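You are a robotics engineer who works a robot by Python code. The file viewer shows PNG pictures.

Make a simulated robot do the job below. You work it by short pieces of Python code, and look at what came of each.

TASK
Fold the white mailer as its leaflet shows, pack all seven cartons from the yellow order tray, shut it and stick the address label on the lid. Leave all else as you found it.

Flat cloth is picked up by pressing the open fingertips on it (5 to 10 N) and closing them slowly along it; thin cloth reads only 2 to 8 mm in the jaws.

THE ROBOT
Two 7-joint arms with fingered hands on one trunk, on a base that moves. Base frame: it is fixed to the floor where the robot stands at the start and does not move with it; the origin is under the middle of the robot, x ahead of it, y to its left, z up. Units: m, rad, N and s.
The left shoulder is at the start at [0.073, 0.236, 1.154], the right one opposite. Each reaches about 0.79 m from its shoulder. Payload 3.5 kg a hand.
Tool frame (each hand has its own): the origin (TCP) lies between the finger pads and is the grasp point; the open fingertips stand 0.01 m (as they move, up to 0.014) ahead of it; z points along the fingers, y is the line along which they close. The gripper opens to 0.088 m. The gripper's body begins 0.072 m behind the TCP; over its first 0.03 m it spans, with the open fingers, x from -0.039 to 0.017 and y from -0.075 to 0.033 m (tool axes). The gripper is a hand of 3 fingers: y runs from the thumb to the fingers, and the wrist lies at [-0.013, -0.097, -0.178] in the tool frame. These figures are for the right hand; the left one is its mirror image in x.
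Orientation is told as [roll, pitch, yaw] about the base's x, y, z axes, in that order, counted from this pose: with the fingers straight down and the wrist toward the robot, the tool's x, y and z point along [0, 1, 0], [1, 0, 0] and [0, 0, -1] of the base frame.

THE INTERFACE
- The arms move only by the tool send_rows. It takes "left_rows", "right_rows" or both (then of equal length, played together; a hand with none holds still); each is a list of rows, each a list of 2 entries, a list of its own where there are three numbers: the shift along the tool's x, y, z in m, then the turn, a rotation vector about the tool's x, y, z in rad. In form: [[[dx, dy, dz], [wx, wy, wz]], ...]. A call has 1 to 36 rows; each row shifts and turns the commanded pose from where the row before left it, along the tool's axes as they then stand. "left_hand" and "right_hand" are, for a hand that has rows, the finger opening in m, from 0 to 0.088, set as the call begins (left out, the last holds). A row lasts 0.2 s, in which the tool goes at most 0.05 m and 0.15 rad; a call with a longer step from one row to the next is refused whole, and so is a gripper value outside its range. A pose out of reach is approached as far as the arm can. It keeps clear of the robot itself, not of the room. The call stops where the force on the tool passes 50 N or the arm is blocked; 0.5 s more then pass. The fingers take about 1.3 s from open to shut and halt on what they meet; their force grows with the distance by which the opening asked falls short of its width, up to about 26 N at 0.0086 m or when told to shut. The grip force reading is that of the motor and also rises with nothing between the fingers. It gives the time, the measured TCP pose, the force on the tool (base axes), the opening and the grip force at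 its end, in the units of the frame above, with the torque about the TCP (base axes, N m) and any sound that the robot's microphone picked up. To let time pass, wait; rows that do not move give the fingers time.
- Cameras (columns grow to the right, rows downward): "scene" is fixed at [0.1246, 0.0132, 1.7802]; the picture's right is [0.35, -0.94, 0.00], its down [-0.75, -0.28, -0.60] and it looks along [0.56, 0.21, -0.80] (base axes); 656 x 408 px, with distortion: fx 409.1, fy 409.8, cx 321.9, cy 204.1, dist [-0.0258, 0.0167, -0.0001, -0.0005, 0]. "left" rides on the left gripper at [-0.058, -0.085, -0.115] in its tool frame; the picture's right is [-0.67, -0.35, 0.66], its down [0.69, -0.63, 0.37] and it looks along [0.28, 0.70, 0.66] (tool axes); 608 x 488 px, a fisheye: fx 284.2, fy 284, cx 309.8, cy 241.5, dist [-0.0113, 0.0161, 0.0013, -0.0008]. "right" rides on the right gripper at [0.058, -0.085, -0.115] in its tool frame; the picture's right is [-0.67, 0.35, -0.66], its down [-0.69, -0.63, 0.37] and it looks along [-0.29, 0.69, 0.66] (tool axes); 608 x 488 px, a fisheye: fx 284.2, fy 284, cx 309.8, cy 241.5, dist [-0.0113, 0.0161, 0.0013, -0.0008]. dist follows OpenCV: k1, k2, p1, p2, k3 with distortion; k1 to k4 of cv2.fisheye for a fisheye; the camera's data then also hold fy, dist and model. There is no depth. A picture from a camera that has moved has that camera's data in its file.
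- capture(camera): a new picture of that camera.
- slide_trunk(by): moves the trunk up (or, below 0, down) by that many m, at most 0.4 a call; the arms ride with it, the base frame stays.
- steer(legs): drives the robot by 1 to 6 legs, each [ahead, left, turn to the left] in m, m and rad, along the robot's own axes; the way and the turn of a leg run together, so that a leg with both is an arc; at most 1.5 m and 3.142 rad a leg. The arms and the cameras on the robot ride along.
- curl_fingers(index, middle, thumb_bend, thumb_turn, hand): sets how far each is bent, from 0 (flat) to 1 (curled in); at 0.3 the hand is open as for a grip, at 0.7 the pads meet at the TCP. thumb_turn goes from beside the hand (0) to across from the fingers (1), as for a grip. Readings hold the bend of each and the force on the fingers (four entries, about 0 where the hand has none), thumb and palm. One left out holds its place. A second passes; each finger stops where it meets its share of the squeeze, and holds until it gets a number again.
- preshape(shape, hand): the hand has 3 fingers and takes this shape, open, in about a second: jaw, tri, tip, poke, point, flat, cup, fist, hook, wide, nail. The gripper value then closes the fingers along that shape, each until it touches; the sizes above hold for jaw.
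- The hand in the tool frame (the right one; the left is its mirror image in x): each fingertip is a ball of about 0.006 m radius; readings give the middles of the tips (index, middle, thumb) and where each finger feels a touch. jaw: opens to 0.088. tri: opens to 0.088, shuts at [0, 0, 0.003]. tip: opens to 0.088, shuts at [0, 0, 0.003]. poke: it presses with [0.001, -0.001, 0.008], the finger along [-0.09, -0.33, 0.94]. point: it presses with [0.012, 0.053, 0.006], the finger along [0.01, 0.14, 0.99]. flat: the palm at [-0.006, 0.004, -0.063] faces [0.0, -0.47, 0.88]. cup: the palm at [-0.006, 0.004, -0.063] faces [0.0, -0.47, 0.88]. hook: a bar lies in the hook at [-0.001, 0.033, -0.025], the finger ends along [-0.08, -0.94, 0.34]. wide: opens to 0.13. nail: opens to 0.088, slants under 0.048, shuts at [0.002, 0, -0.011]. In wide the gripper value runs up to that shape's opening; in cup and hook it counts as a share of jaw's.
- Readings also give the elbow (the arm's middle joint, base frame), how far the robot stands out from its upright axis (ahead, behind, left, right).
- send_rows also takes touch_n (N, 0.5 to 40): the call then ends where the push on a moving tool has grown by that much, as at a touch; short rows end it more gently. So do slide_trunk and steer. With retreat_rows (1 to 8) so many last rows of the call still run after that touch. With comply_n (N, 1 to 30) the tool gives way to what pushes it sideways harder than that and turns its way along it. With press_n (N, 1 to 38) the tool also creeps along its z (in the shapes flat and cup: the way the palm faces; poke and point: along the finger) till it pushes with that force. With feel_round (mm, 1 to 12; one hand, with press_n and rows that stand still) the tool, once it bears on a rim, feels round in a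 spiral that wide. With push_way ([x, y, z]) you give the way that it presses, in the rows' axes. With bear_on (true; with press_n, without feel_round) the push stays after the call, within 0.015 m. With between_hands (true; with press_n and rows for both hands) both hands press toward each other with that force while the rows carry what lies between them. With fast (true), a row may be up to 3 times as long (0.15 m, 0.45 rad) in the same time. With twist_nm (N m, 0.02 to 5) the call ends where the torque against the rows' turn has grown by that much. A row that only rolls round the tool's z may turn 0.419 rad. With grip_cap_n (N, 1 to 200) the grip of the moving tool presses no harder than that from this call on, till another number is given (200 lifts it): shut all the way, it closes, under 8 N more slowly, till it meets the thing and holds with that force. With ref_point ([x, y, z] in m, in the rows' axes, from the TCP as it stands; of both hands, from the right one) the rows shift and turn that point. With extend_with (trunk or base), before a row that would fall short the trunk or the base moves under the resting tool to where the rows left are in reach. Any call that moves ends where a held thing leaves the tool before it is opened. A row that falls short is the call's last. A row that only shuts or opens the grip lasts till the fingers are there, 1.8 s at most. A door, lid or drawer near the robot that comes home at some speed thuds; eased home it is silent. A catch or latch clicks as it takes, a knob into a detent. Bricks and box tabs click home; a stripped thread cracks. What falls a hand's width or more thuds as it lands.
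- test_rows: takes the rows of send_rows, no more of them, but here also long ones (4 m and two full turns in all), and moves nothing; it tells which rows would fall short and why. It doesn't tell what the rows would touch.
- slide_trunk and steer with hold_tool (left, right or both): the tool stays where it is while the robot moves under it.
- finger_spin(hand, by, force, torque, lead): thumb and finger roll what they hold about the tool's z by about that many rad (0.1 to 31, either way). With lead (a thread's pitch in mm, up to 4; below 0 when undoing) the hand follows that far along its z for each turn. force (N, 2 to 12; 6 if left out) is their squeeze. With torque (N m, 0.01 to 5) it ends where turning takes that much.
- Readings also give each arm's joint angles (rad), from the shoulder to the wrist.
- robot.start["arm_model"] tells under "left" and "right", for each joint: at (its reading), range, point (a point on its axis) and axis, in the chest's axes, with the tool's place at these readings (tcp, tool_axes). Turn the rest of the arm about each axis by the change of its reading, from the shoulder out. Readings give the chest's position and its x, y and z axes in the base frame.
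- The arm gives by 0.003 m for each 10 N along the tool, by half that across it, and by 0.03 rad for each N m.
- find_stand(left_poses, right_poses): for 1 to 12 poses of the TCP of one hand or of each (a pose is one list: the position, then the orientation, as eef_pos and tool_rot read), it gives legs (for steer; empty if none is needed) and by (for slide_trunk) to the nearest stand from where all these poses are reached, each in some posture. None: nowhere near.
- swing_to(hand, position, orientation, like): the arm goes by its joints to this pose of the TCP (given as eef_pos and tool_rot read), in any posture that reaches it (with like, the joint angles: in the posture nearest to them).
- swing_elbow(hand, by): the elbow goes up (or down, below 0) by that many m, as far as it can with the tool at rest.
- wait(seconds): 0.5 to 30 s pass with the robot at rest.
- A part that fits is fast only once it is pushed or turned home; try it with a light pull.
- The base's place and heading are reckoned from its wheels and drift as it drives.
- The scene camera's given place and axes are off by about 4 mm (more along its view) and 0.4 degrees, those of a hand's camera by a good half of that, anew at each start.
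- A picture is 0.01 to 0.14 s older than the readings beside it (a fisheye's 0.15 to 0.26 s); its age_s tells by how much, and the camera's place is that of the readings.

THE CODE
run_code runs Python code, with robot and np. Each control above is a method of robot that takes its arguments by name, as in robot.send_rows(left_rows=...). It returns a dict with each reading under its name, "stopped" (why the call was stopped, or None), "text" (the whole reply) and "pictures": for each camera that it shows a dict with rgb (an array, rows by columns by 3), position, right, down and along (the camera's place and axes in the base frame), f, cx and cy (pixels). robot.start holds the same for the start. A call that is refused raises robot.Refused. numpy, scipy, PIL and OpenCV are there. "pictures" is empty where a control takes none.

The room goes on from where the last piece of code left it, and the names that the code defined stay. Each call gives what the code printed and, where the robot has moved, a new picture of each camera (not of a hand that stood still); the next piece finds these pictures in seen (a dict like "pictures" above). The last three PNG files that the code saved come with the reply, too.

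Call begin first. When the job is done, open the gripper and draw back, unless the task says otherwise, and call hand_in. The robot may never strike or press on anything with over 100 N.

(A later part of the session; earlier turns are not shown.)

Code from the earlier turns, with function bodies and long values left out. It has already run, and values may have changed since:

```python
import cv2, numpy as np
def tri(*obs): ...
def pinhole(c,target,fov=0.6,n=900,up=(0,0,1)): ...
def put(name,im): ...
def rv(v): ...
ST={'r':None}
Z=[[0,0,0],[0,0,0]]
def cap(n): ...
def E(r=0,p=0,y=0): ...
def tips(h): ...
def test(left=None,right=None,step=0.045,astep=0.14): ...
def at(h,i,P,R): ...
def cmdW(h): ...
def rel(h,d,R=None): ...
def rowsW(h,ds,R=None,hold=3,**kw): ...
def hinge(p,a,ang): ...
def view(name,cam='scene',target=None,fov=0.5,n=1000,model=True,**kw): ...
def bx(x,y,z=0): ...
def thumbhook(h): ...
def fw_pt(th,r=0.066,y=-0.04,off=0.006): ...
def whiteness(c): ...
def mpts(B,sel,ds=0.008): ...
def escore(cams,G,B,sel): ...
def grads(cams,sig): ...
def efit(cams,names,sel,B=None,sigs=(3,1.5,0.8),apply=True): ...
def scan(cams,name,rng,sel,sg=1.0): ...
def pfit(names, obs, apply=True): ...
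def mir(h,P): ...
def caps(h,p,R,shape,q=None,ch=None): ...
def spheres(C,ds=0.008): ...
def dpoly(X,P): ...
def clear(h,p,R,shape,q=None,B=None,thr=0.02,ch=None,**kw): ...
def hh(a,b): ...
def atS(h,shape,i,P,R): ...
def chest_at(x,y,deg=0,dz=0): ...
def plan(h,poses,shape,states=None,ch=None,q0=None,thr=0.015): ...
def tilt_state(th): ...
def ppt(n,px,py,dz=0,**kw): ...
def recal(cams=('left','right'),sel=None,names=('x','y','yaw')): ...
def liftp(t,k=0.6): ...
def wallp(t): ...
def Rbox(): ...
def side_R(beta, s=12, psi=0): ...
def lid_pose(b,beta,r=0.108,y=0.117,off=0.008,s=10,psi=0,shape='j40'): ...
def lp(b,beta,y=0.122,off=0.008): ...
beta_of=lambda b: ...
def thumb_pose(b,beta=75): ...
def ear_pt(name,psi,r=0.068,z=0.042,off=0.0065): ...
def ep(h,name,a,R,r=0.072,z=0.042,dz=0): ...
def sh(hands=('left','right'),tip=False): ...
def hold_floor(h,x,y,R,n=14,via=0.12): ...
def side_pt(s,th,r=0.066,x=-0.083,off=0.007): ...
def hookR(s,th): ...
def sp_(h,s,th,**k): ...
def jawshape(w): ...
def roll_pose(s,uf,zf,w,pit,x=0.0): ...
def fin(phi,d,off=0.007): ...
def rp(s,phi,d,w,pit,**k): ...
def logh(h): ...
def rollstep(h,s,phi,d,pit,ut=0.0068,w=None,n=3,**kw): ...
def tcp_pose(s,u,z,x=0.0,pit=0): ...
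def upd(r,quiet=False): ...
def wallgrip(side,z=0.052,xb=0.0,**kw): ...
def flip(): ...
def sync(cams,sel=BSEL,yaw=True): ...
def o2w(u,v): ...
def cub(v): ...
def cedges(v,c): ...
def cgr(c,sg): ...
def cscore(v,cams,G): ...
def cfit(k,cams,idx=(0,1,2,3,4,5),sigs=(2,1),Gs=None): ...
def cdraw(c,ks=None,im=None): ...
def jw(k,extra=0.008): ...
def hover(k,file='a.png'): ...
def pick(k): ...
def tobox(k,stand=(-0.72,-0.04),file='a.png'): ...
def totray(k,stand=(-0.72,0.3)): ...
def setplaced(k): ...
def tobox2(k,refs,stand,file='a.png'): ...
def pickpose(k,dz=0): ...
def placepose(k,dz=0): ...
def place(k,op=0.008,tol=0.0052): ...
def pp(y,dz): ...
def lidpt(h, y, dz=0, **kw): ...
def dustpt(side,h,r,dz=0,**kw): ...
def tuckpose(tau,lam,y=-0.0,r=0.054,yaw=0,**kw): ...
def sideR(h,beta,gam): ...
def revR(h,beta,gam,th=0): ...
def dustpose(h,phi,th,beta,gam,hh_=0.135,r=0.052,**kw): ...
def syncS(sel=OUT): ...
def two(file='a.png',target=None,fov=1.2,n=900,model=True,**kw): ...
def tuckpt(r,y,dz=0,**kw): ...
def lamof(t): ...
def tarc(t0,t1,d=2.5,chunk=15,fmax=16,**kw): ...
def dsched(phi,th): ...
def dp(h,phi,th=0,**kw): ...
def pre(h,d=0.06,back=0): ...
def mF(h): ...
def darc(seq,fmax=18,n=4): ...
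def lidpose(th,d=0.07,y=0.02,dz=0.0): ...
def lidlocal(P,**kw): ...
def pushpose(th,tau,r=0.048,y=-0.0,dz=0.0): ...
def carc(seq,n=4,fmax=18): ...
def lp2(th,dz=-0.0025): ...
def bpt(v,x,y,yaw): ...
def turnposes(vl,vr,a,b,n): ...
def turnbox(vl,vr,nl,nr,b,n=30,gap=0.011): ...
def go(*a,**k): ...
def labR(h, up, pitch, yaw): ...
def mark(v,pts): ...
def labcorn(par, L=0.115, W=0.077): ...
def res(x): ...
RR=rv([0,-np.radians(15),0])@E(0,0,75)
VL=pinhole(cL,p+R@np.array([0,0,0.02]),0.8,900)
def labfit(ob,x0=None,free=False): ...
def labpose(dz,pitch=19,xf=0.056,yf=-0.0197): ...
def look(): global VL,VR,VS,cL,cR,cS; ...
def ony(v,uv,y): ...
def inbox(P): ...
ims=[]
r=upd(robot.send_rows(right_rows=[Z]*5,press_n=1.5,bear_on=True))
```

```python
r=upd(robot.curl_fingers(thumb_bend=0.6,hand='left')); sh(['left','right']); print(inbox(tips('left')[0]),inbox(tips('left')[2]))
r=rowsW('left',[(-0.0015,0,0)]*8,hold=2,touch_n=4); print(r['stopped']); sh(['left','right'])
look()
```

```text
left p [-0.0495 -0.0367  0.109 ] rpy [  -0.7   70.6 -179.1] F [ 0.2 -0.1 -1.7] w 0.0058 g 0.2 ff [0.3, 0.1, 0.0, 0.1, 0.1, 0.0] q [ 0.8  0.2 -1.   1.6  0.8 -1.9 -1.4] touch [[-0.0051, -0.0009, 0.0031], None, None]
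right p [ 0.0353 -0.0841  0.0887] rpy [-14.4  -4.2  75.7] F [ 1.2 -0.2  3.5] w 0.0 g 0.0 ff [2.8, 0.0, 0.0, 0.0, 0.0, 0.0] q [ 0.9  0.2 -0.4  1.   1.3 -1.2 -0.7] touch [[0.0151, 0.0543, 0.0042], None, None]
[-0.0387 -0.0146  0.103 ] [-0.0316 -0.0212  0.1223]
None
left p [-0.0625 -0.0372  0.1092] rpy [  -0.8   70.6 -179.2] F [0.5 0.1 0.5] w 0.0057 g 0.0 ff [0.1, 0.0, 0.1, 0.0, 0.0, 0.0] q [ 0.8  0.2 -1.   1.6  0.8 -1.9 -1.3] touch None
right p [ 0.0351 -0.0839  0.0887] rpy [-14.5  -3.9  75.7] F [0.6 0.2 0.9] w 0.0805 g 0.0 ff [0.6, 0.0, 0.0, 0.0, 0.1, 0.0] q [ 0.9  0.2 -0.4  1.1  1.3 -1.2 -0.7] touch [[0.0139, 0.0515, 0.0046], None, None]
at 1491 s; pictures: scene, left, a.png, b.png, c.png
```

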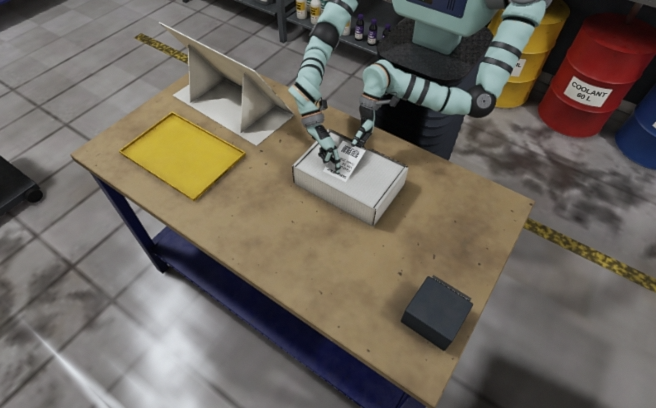

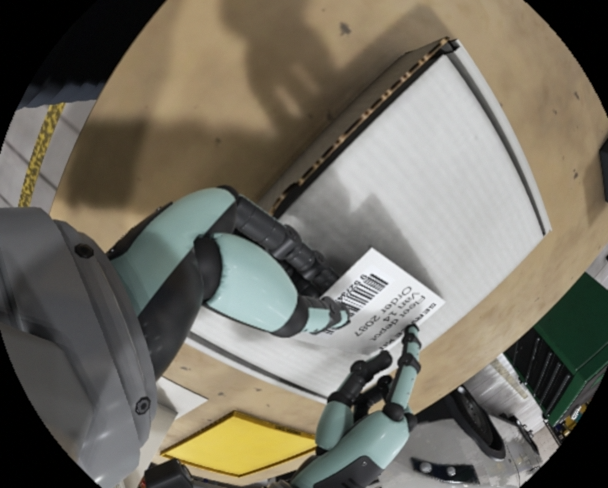

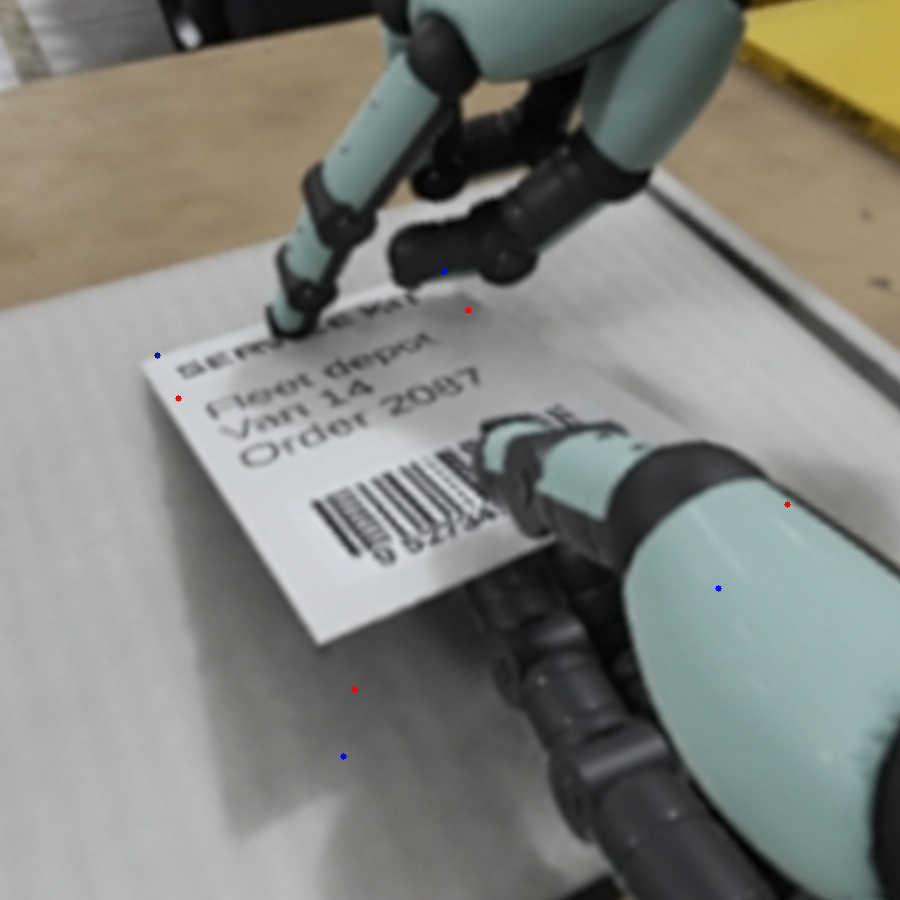

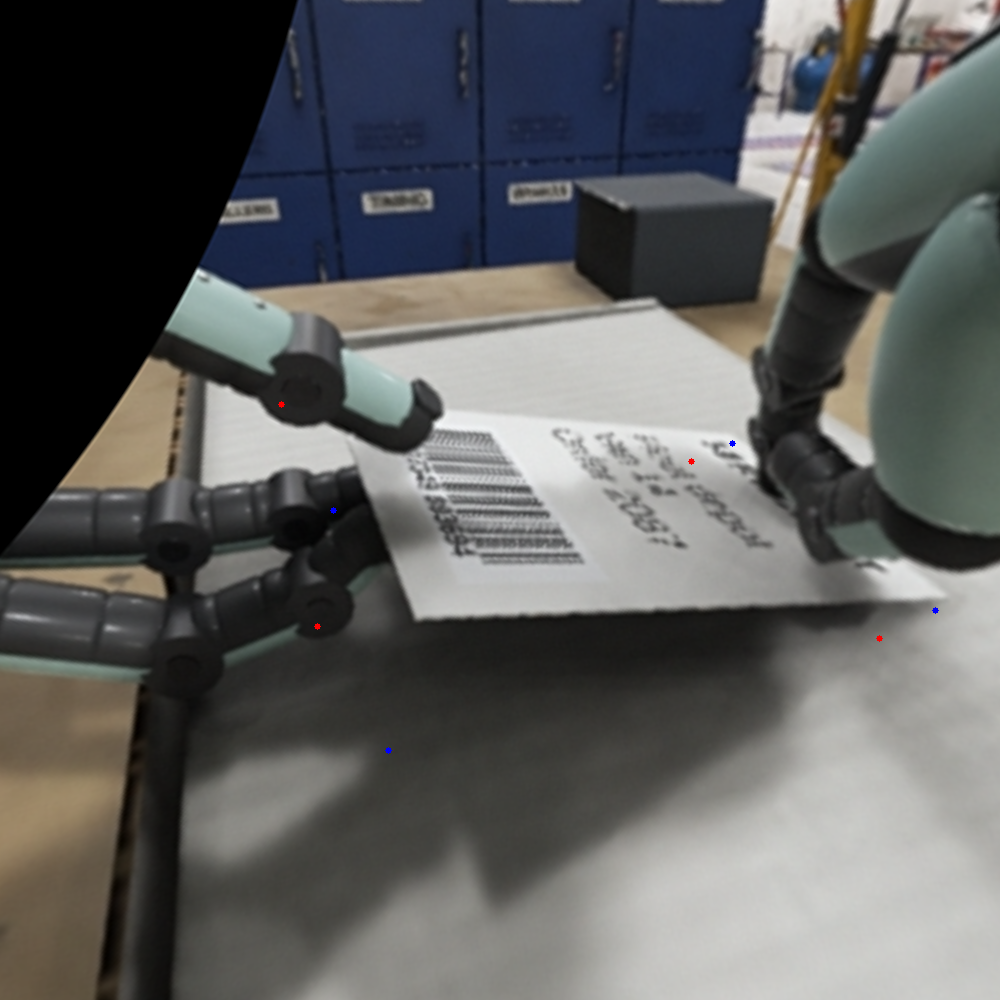

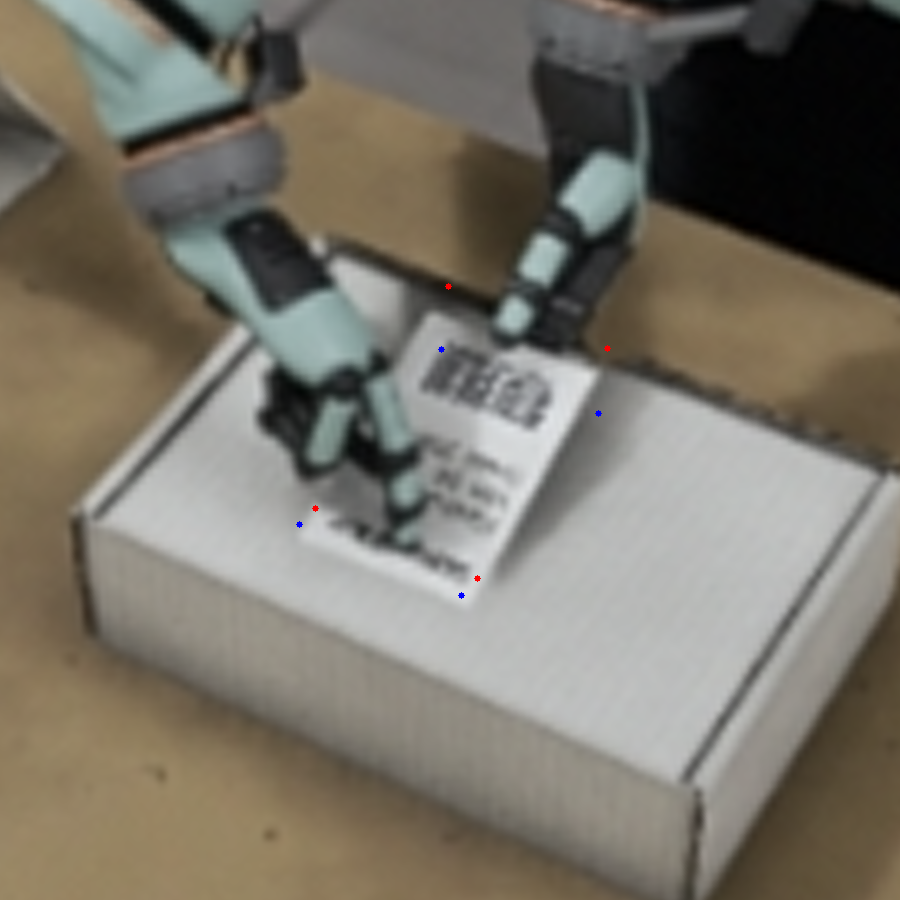

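```python
r=rowsW('left',[(-0.0015,0,0)]*12,hold=2,touch_n=4); print(r['stopped'],[l for l in r['text'].split('\n') if 'sound' in l or 'heard' in l]); sh(['left','right'])
look()
```

```text
None []
left p [-0.0806 -0.0377  0.1077] rpy [  -0.8   70.6 -179.3] F [-0.5 -0.7  0.4] w 0.0081 g 0.1 ff [0.1, 0.0, 0.1, 0.1, 0.0, 0.1] q [ 0.7  0.2 -1.   1.7  0.8 -2.  -1.3] touch None
right p [ 0.0354 -0.0852  0.0852] rpy [-14.5  -3.8  75.7] F [ 0.6  0.7 -0.1] w 0.0805 g 0.1 ff [0.3, 0.1, 0.0, 0.1, 0.1, 0.1] q [ 0.9  0.2 -0.4  1.   1.3 -1.2 -0.7] touch None
at 1494 s; pictures: scene, right, left, a.png, b.png, c.png
```

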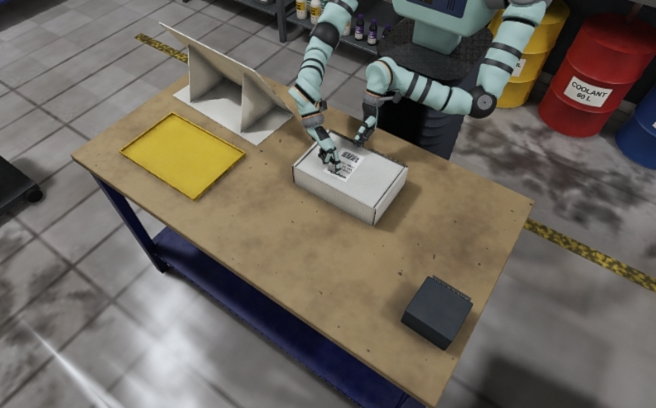

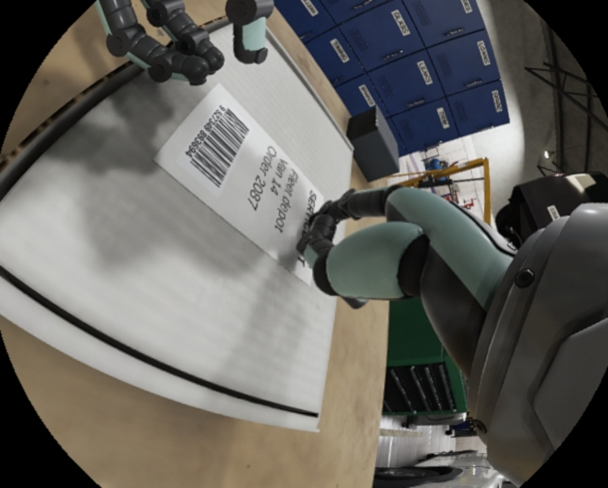

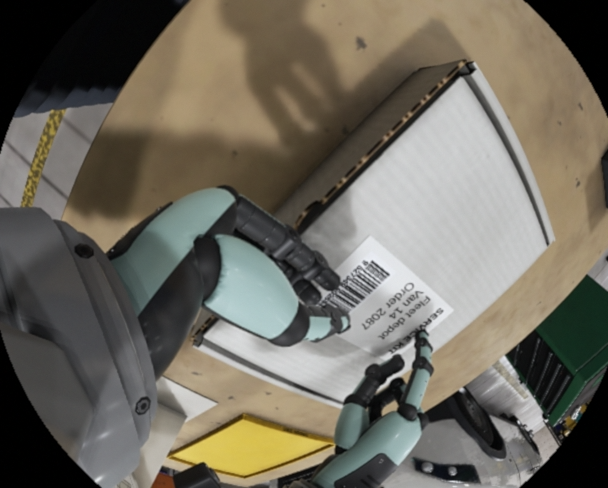

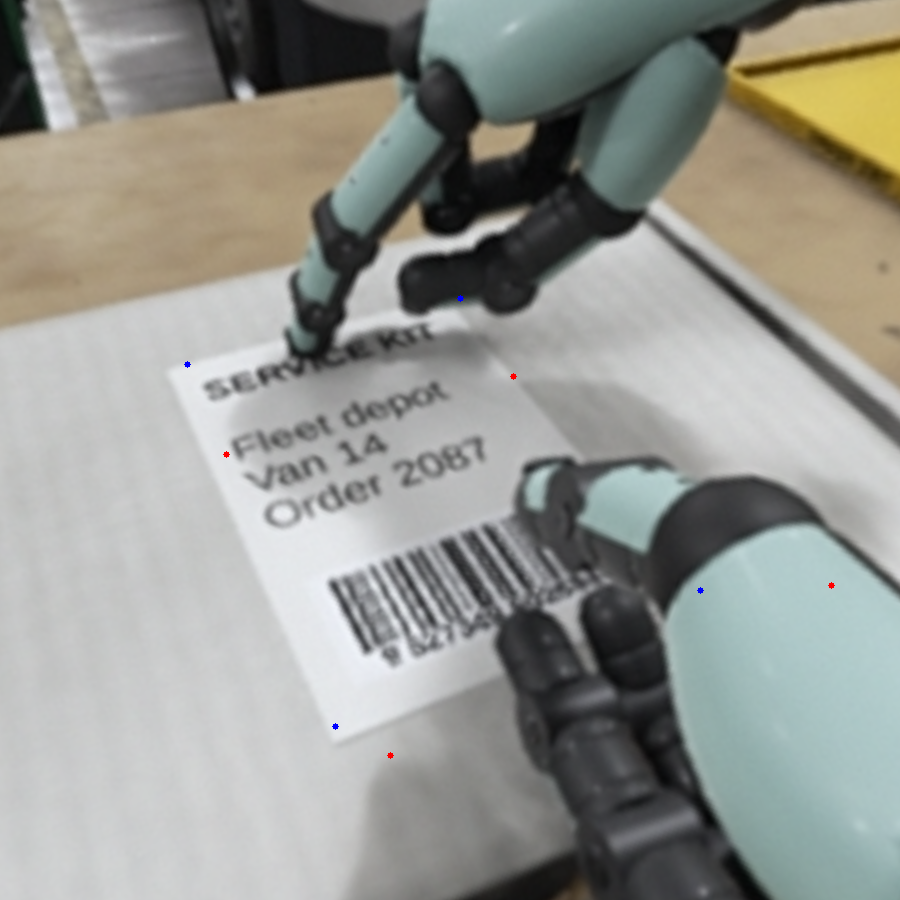

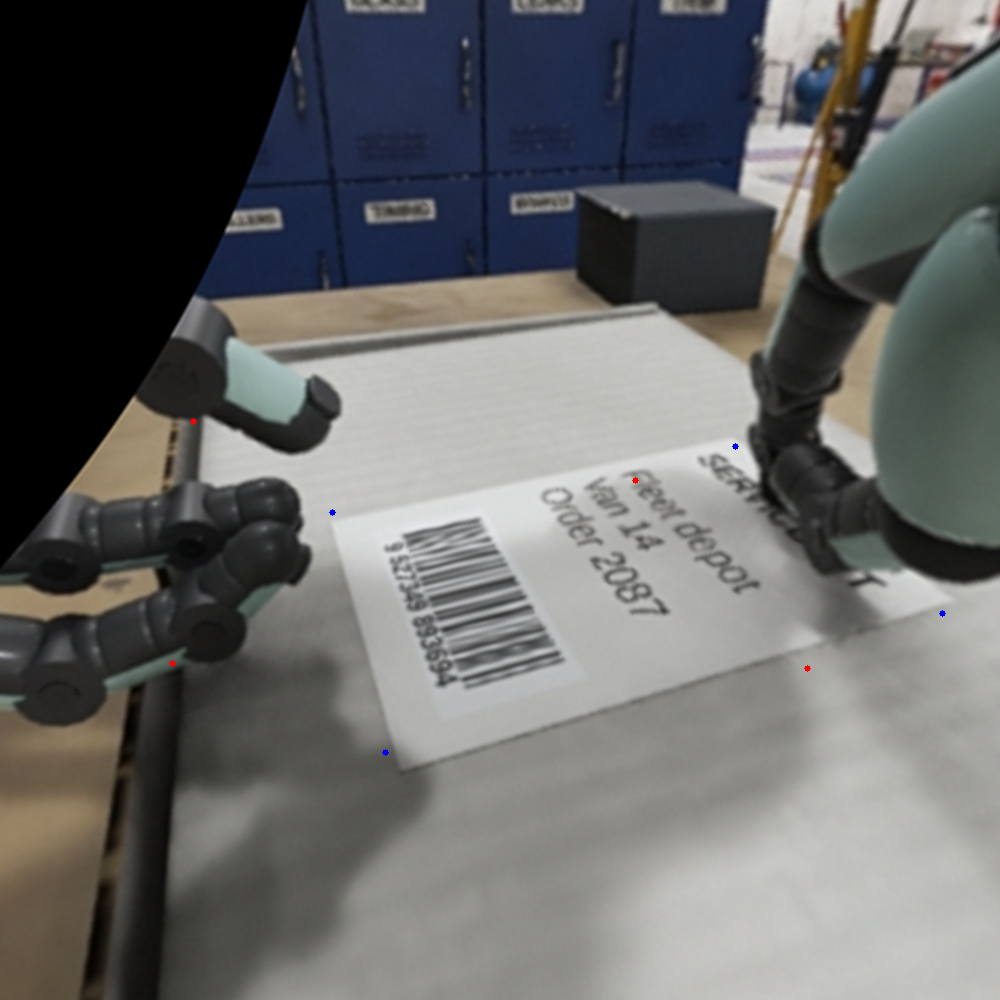

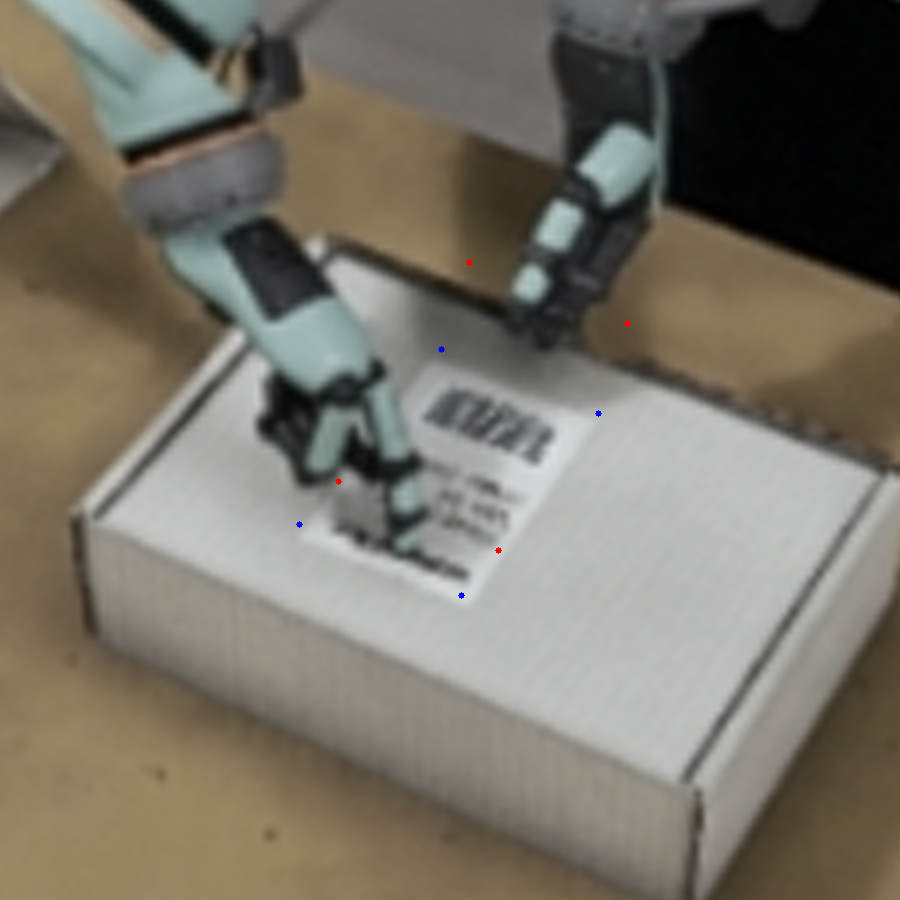

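```python
pl,Rl_=cmdW('left')
go(right=[rel('right',(0,0,0.05))],step=0.01,quiet=True)
go(left=[(pl+np.array([-0.01,0.01,0.04]),Rl_),(np.array([-0.08,0.14,0.19]),labR('left','thumb',25,-35))],step=0.02,quiet=True)
upd(robot.preshape(shape='poke',hand='right')); upd(robot.wait(seconds=2.0))
sh(['left','right']); print(ST['r']['right_fingertips'])
fd=np.array([-0.09,-0.33,0.94]); fd/=np.linalg.norm(fd)
# turn the tool so that the pressing finger points straight down
RP=E(0,0,60); a=RP@fd; ax=np.cross(a,[0,0,-1]); RP=rv(ax/np.linalg.norm(ax)*np.arcsin(np.linalg.norm(ax)))@RP
print(np.round(RP@fd,3), np.round(RP@np.array([-0.013,-0.097,-0.178]),3))
pk=np.array([0.001,-0.001,0.008])
def pokeat(x,y,z,R=None):
    R=RP if R is None else R
    return (np.array(bx(x,y,z))-R@pk,R)
test(right=[pokeat(0.003,-0.018,0.12),pokeat(0.003,-0.018,0.075),pokeat(0.048,0.01,0.075),pokeat(-0.043,-0.045,0.075)])
look()
```

```text
left p [-0.0801  0.1412  0.1907] rpy [  0.1  65.1 145. ] F [ 0.2 -0.6  0.3] w 0.0081 g 0.0 ff [0.1, 0.0, 0.0, 0.0, 0.0, 0.0] q [ 0.6  0.9 -0.5  2.1  1.5 -1.7 -2.3] touch None
right p [ 0.0371 -0.0835  0.1353] rpy [-14.5  -3.8  75.7] F [-0.   0.8  0.2] w 0.0 g 0.1 ff [0.0, 0.1, 0.0, 0.0, 0.0, 0.0] q [ 0.9  0.3 -0.4  1.2  1.3 -1.4 -0.5] touch None
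[[0.0022, 0.0003, 0.0029], [-0.0082, -0.003, -0.0389], [0.0055, -0.0035, -0.0334]]
[-0. -0. -1.] [-0.051 -0.144  0.134]
every row is in reach
at 1502 s; pictures: scene, right, left, a.png, b.png, c.png
```

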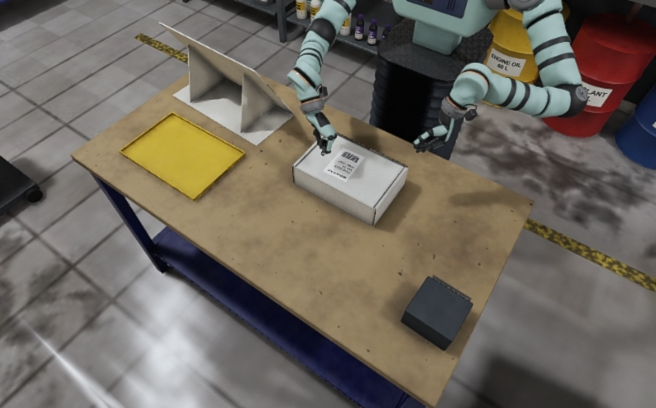

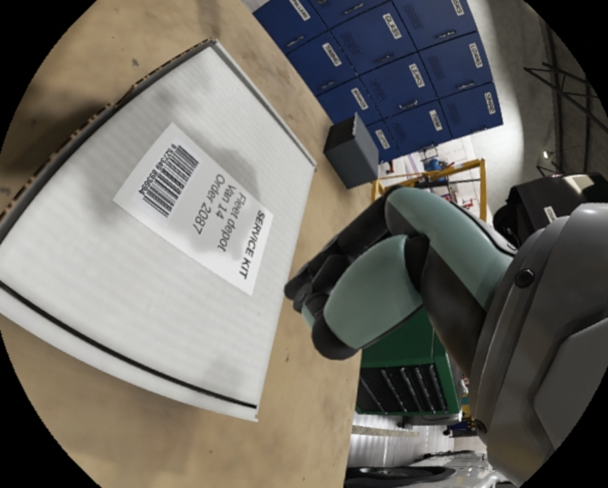

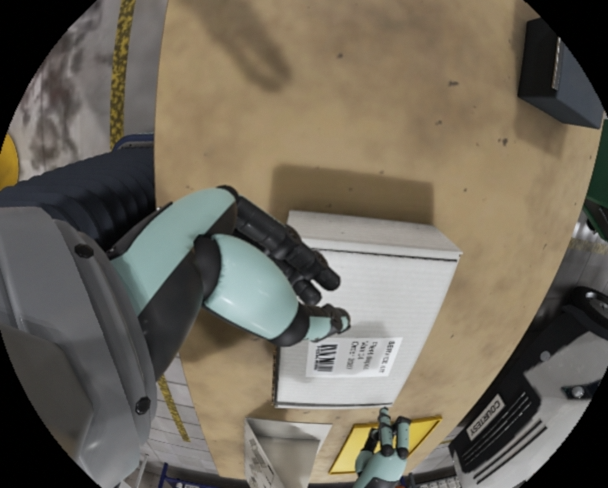

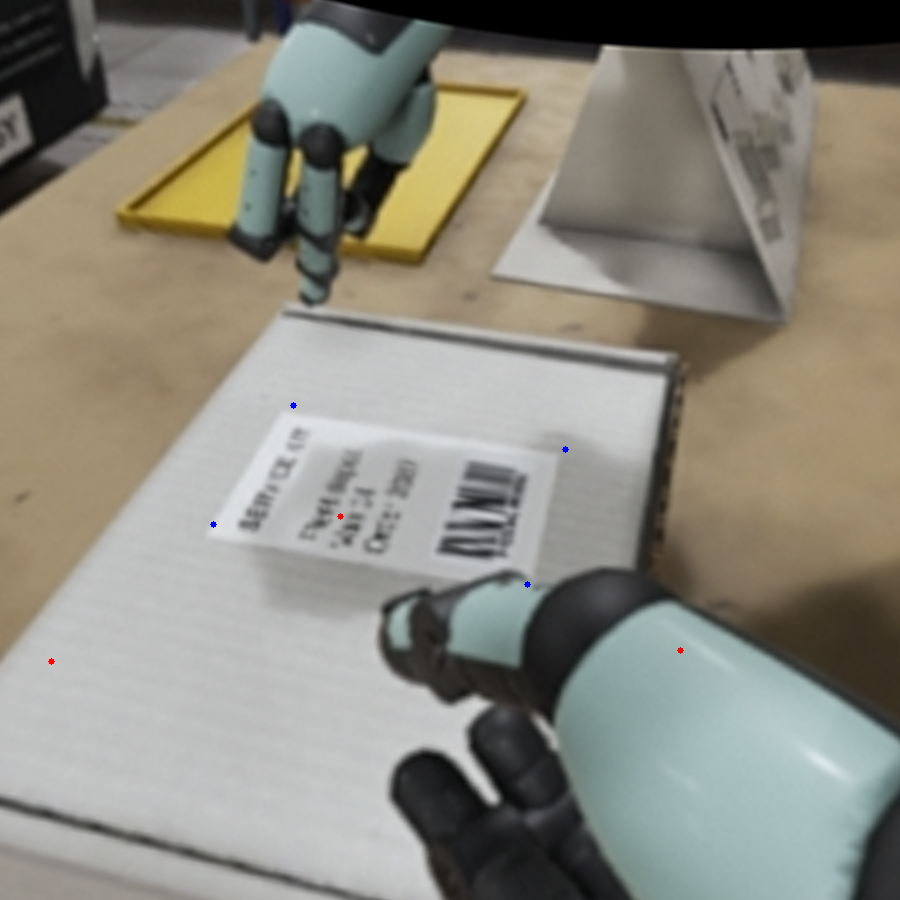

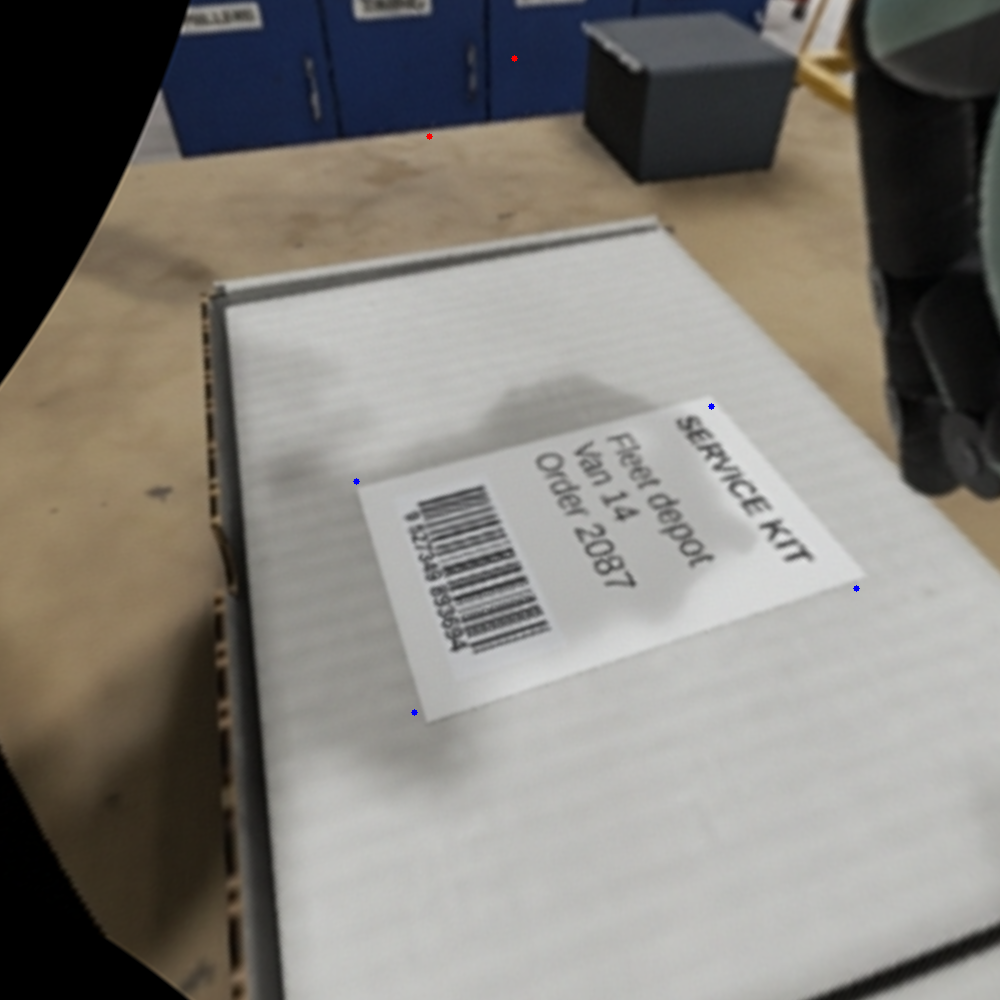

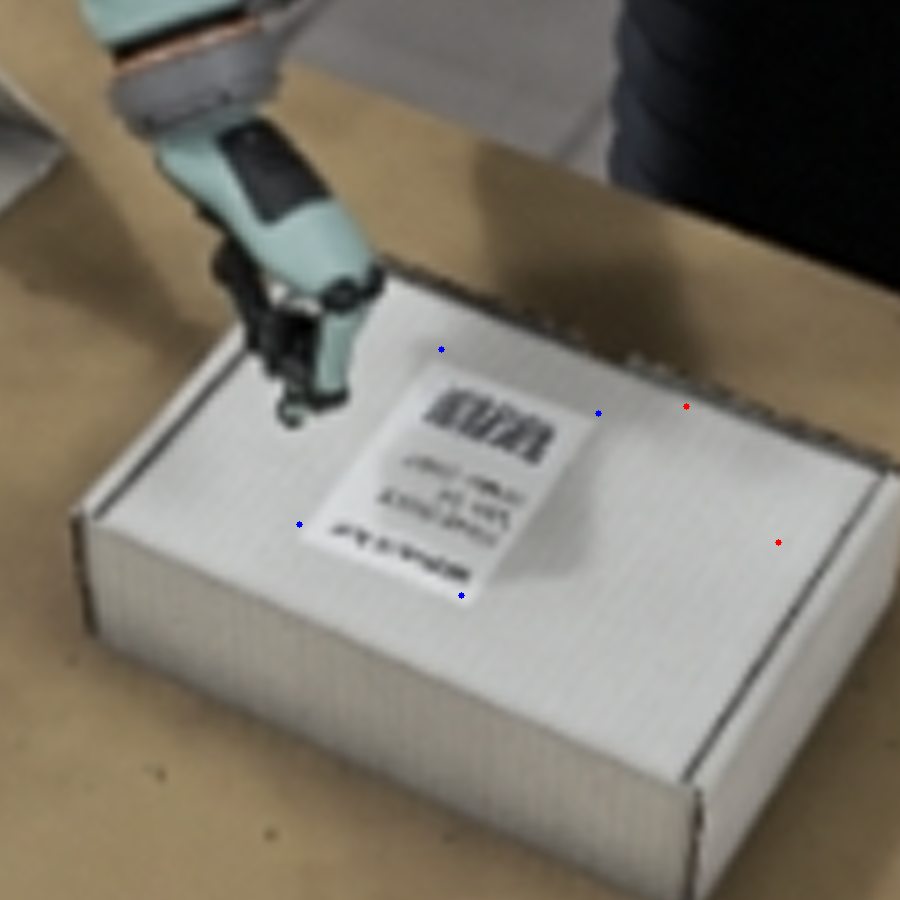

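```python
def snd(r): return [l for l in r['text'].split('\n') if 'sound' in l or 'heard' in l or 'click' in l]
def pressat(x,y,Fs,n=8):
    go(right=[pokeat(x,y,0.092)],step=0.015,quiet=True)
    r=go(right=[pokeat(x,y,0.072)],step=0.002,touch_n=1.5,quiet=True); print('touch',r['stopped'] is not None,inbox(tips('right')[0]),snd(r))
    for F in Fs:
        r=upd(robot.send_rows(right_rows=[Z]*n,press_n=F)); print(F,r['stopped'],inbox(tips('right')[0]),np.round(mF('right'),1),r['right_finger forces'][0],snd(r))
go(right=[pokeat(0.003,-0.018,0.125)],step=0.015,quiet=True)
pressat(0.003,-0.018,(4,8))
look()
```

```text
STOPPED: stopped in row 8 (right hand): the force on the tool changed by as much as was asked; the commanded pose now lies on the row's line, as far along as the tool got
touch True [ 0.0012 -0.0177  0.0845] []
4 None [ 0.0022 -0.0186  0.0834] [-0.3 -0.3  3.9] 2.8 []
8 None [ 0.0016 -0.0174  0.083 ] [-1.  -0.7  7.5] 8.0 []
at 1511 s; pictures: scene, right, a.png, b.png, c.png
```

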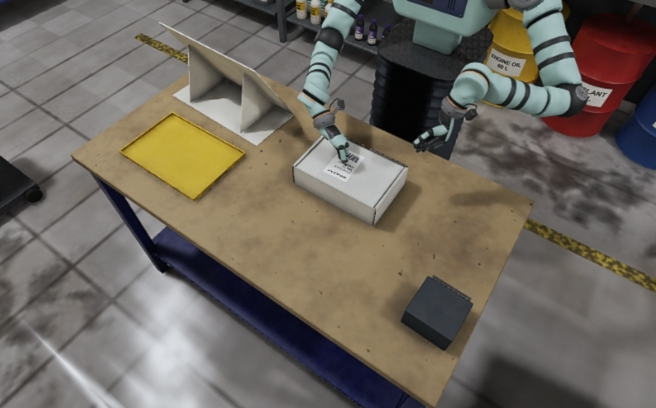

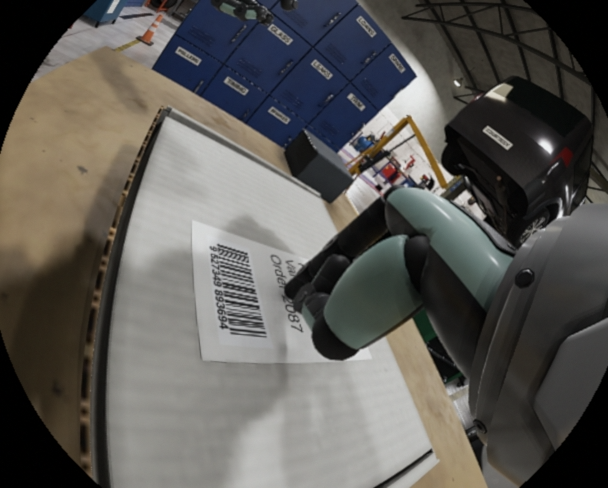

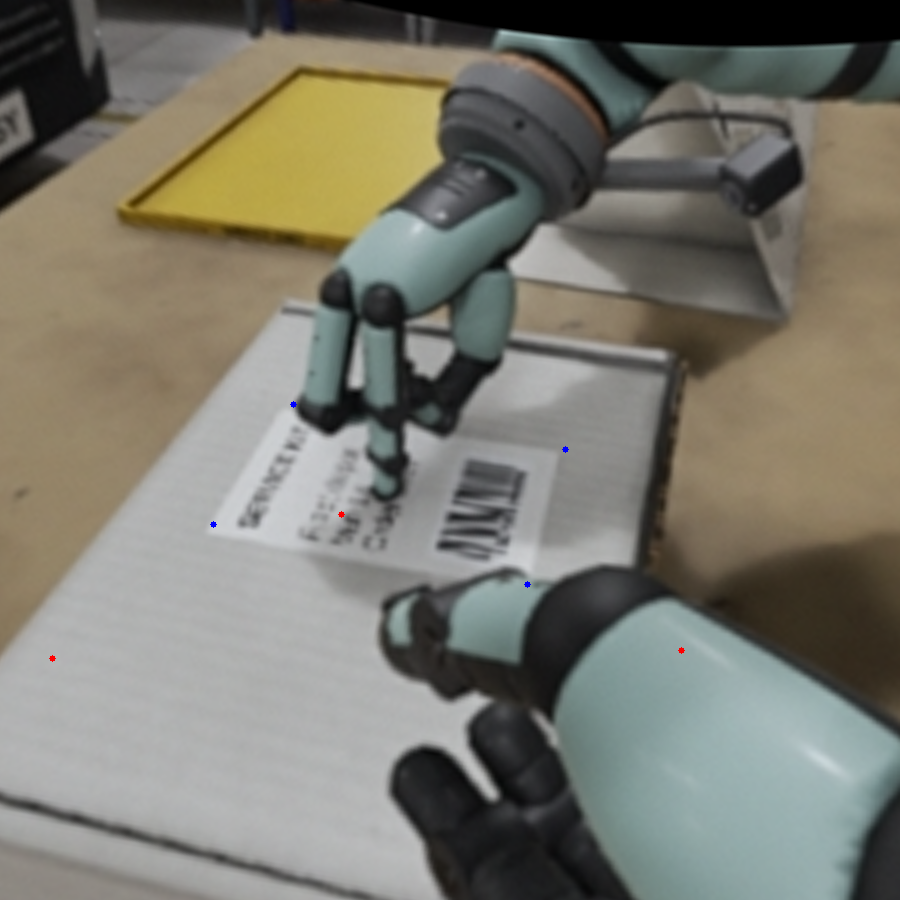

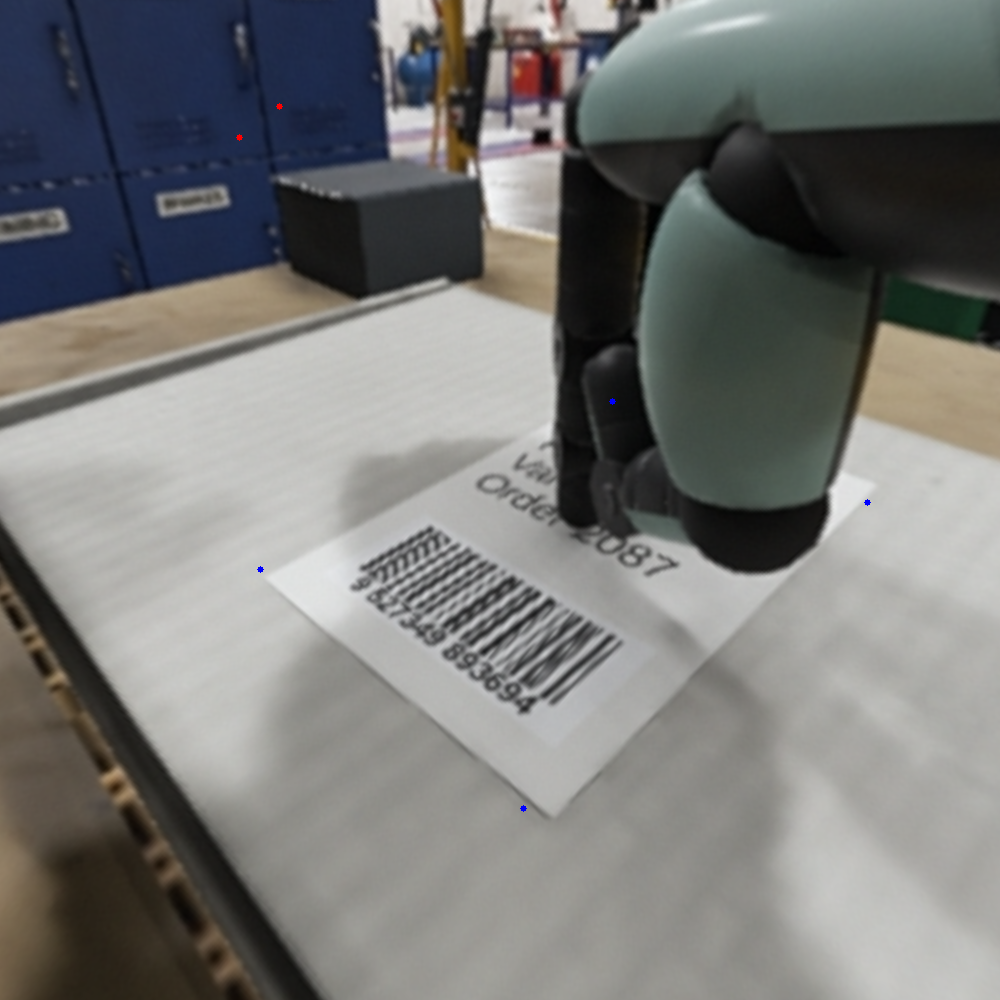

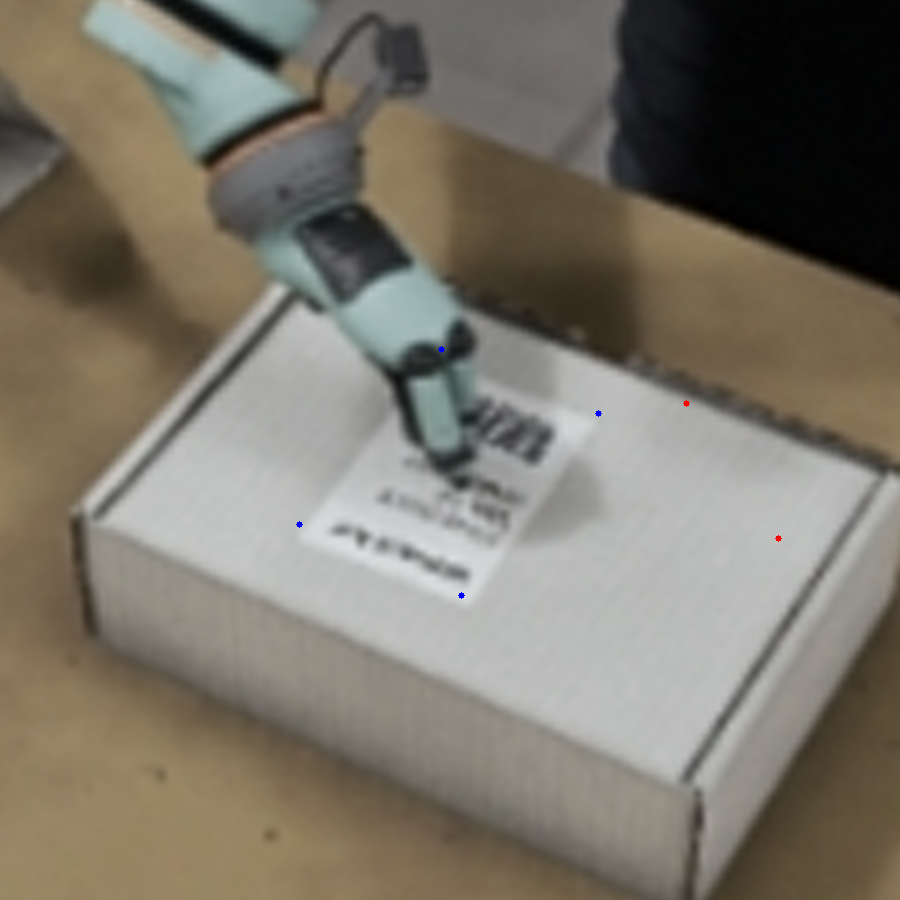

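```python
r=upd(robot.send_rows(right_rows=[Z]*10,press_n=12)); print(r['stopped'],inbox(tips('right')[0]),np.round(mF('right'),1),snd(r))
go(right=[pokeat(0.003,-0.018,0.092)],step=0.005,quiet=True)
for x,y in ((0.047,-0.018),(0.047,0.008),(-0.041,0.008),(-0.041,-0.019),(-0.041,-0.045),(0.047,-0.044)):
    print('--',x,y); pressat(x,y,(9,),n=12)
    go(right=[pokeat(x,y,0.092)],step=0.005,quiet=True)
go(right=[pokeat(0.02,-0.07,0.13)],step=0.015,quiet=True)
look()
```

```text
None [ 0.0017 -0.0173  0.0831] [-1.5 -1.4 11.7] []
-- 0.047 -0.018
STOPPED: stopped in row 9 (right hand): the force on the tool changed by as much as was asked; the commanded pose now lies on the row's line, as far along as the tool got
touch True [ 0.0469 -0.0176  0.0855] []
9 None [ 0.0459 -0.0185  0.0845] [-0.1 -1.1  8.4] 8.8 []
-- 0.047 0.008
STOPPED: stopped in row 9 (right hand): the force on the tool changed by as much as was asked; the commanded pose now lies on the row's line, as far along as the tool got
touch True [0.047  0.0076 0.085 ] []
9 None [0.0475 0.0079 0.0842] [-0.2 -0.1  8.3] 11.3 []
-- -0.041 0.008
STOPPED: stopped in row 9 (right hand): the force on the tool changed by as much as was asked; the commanded pose now lies on the row's line, as far along as the tool got
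touch True [-0.04    0.0068  0.0835] []
9 None [-0.0424  0.0068  0.0819] [-1.4 -0.6  8.4] 7.7 []
-- -0.041 -0.019
STOPPED: stopped in row 9 (right hand): the force on the tool changed by as much as was asked; the commanded pose now lies on the row's line, as far along as the tool got
touch True [-0.0416 -0.0208  0.0838] []
9 None [-0.0416 -0.0198  0.0831] [-0.4 -0.6  8.5] 9.4 []
-- -0.041 -0.045
STOPPED: stopped in row 10 (right hand): the force on the tool changed by as much as was asked; the commanded pose now lies on the row's line, as far along as the tool got
touch True [-0.0419 -0.0474  0.0837] []
9 None [-0.0417 -0.0451  0.0826] [0.1 0.3 8.2] 7.7 []
-- 0.047 -0.044
STOPPED: stopped in row 8 (right hand): the force on the tool changed by as much as was asked; the commanded pose now lies on the row's line, as far along as the tool got
touch True [ 0.0456 -0.0472  0.0841] []
9 None [ 0.0479 -0.0432  0.0846] [-0.5 -1.   8.7] 9.5 []
at 1561 s; pictures: scene, right, a.png, b.png, c.png
```

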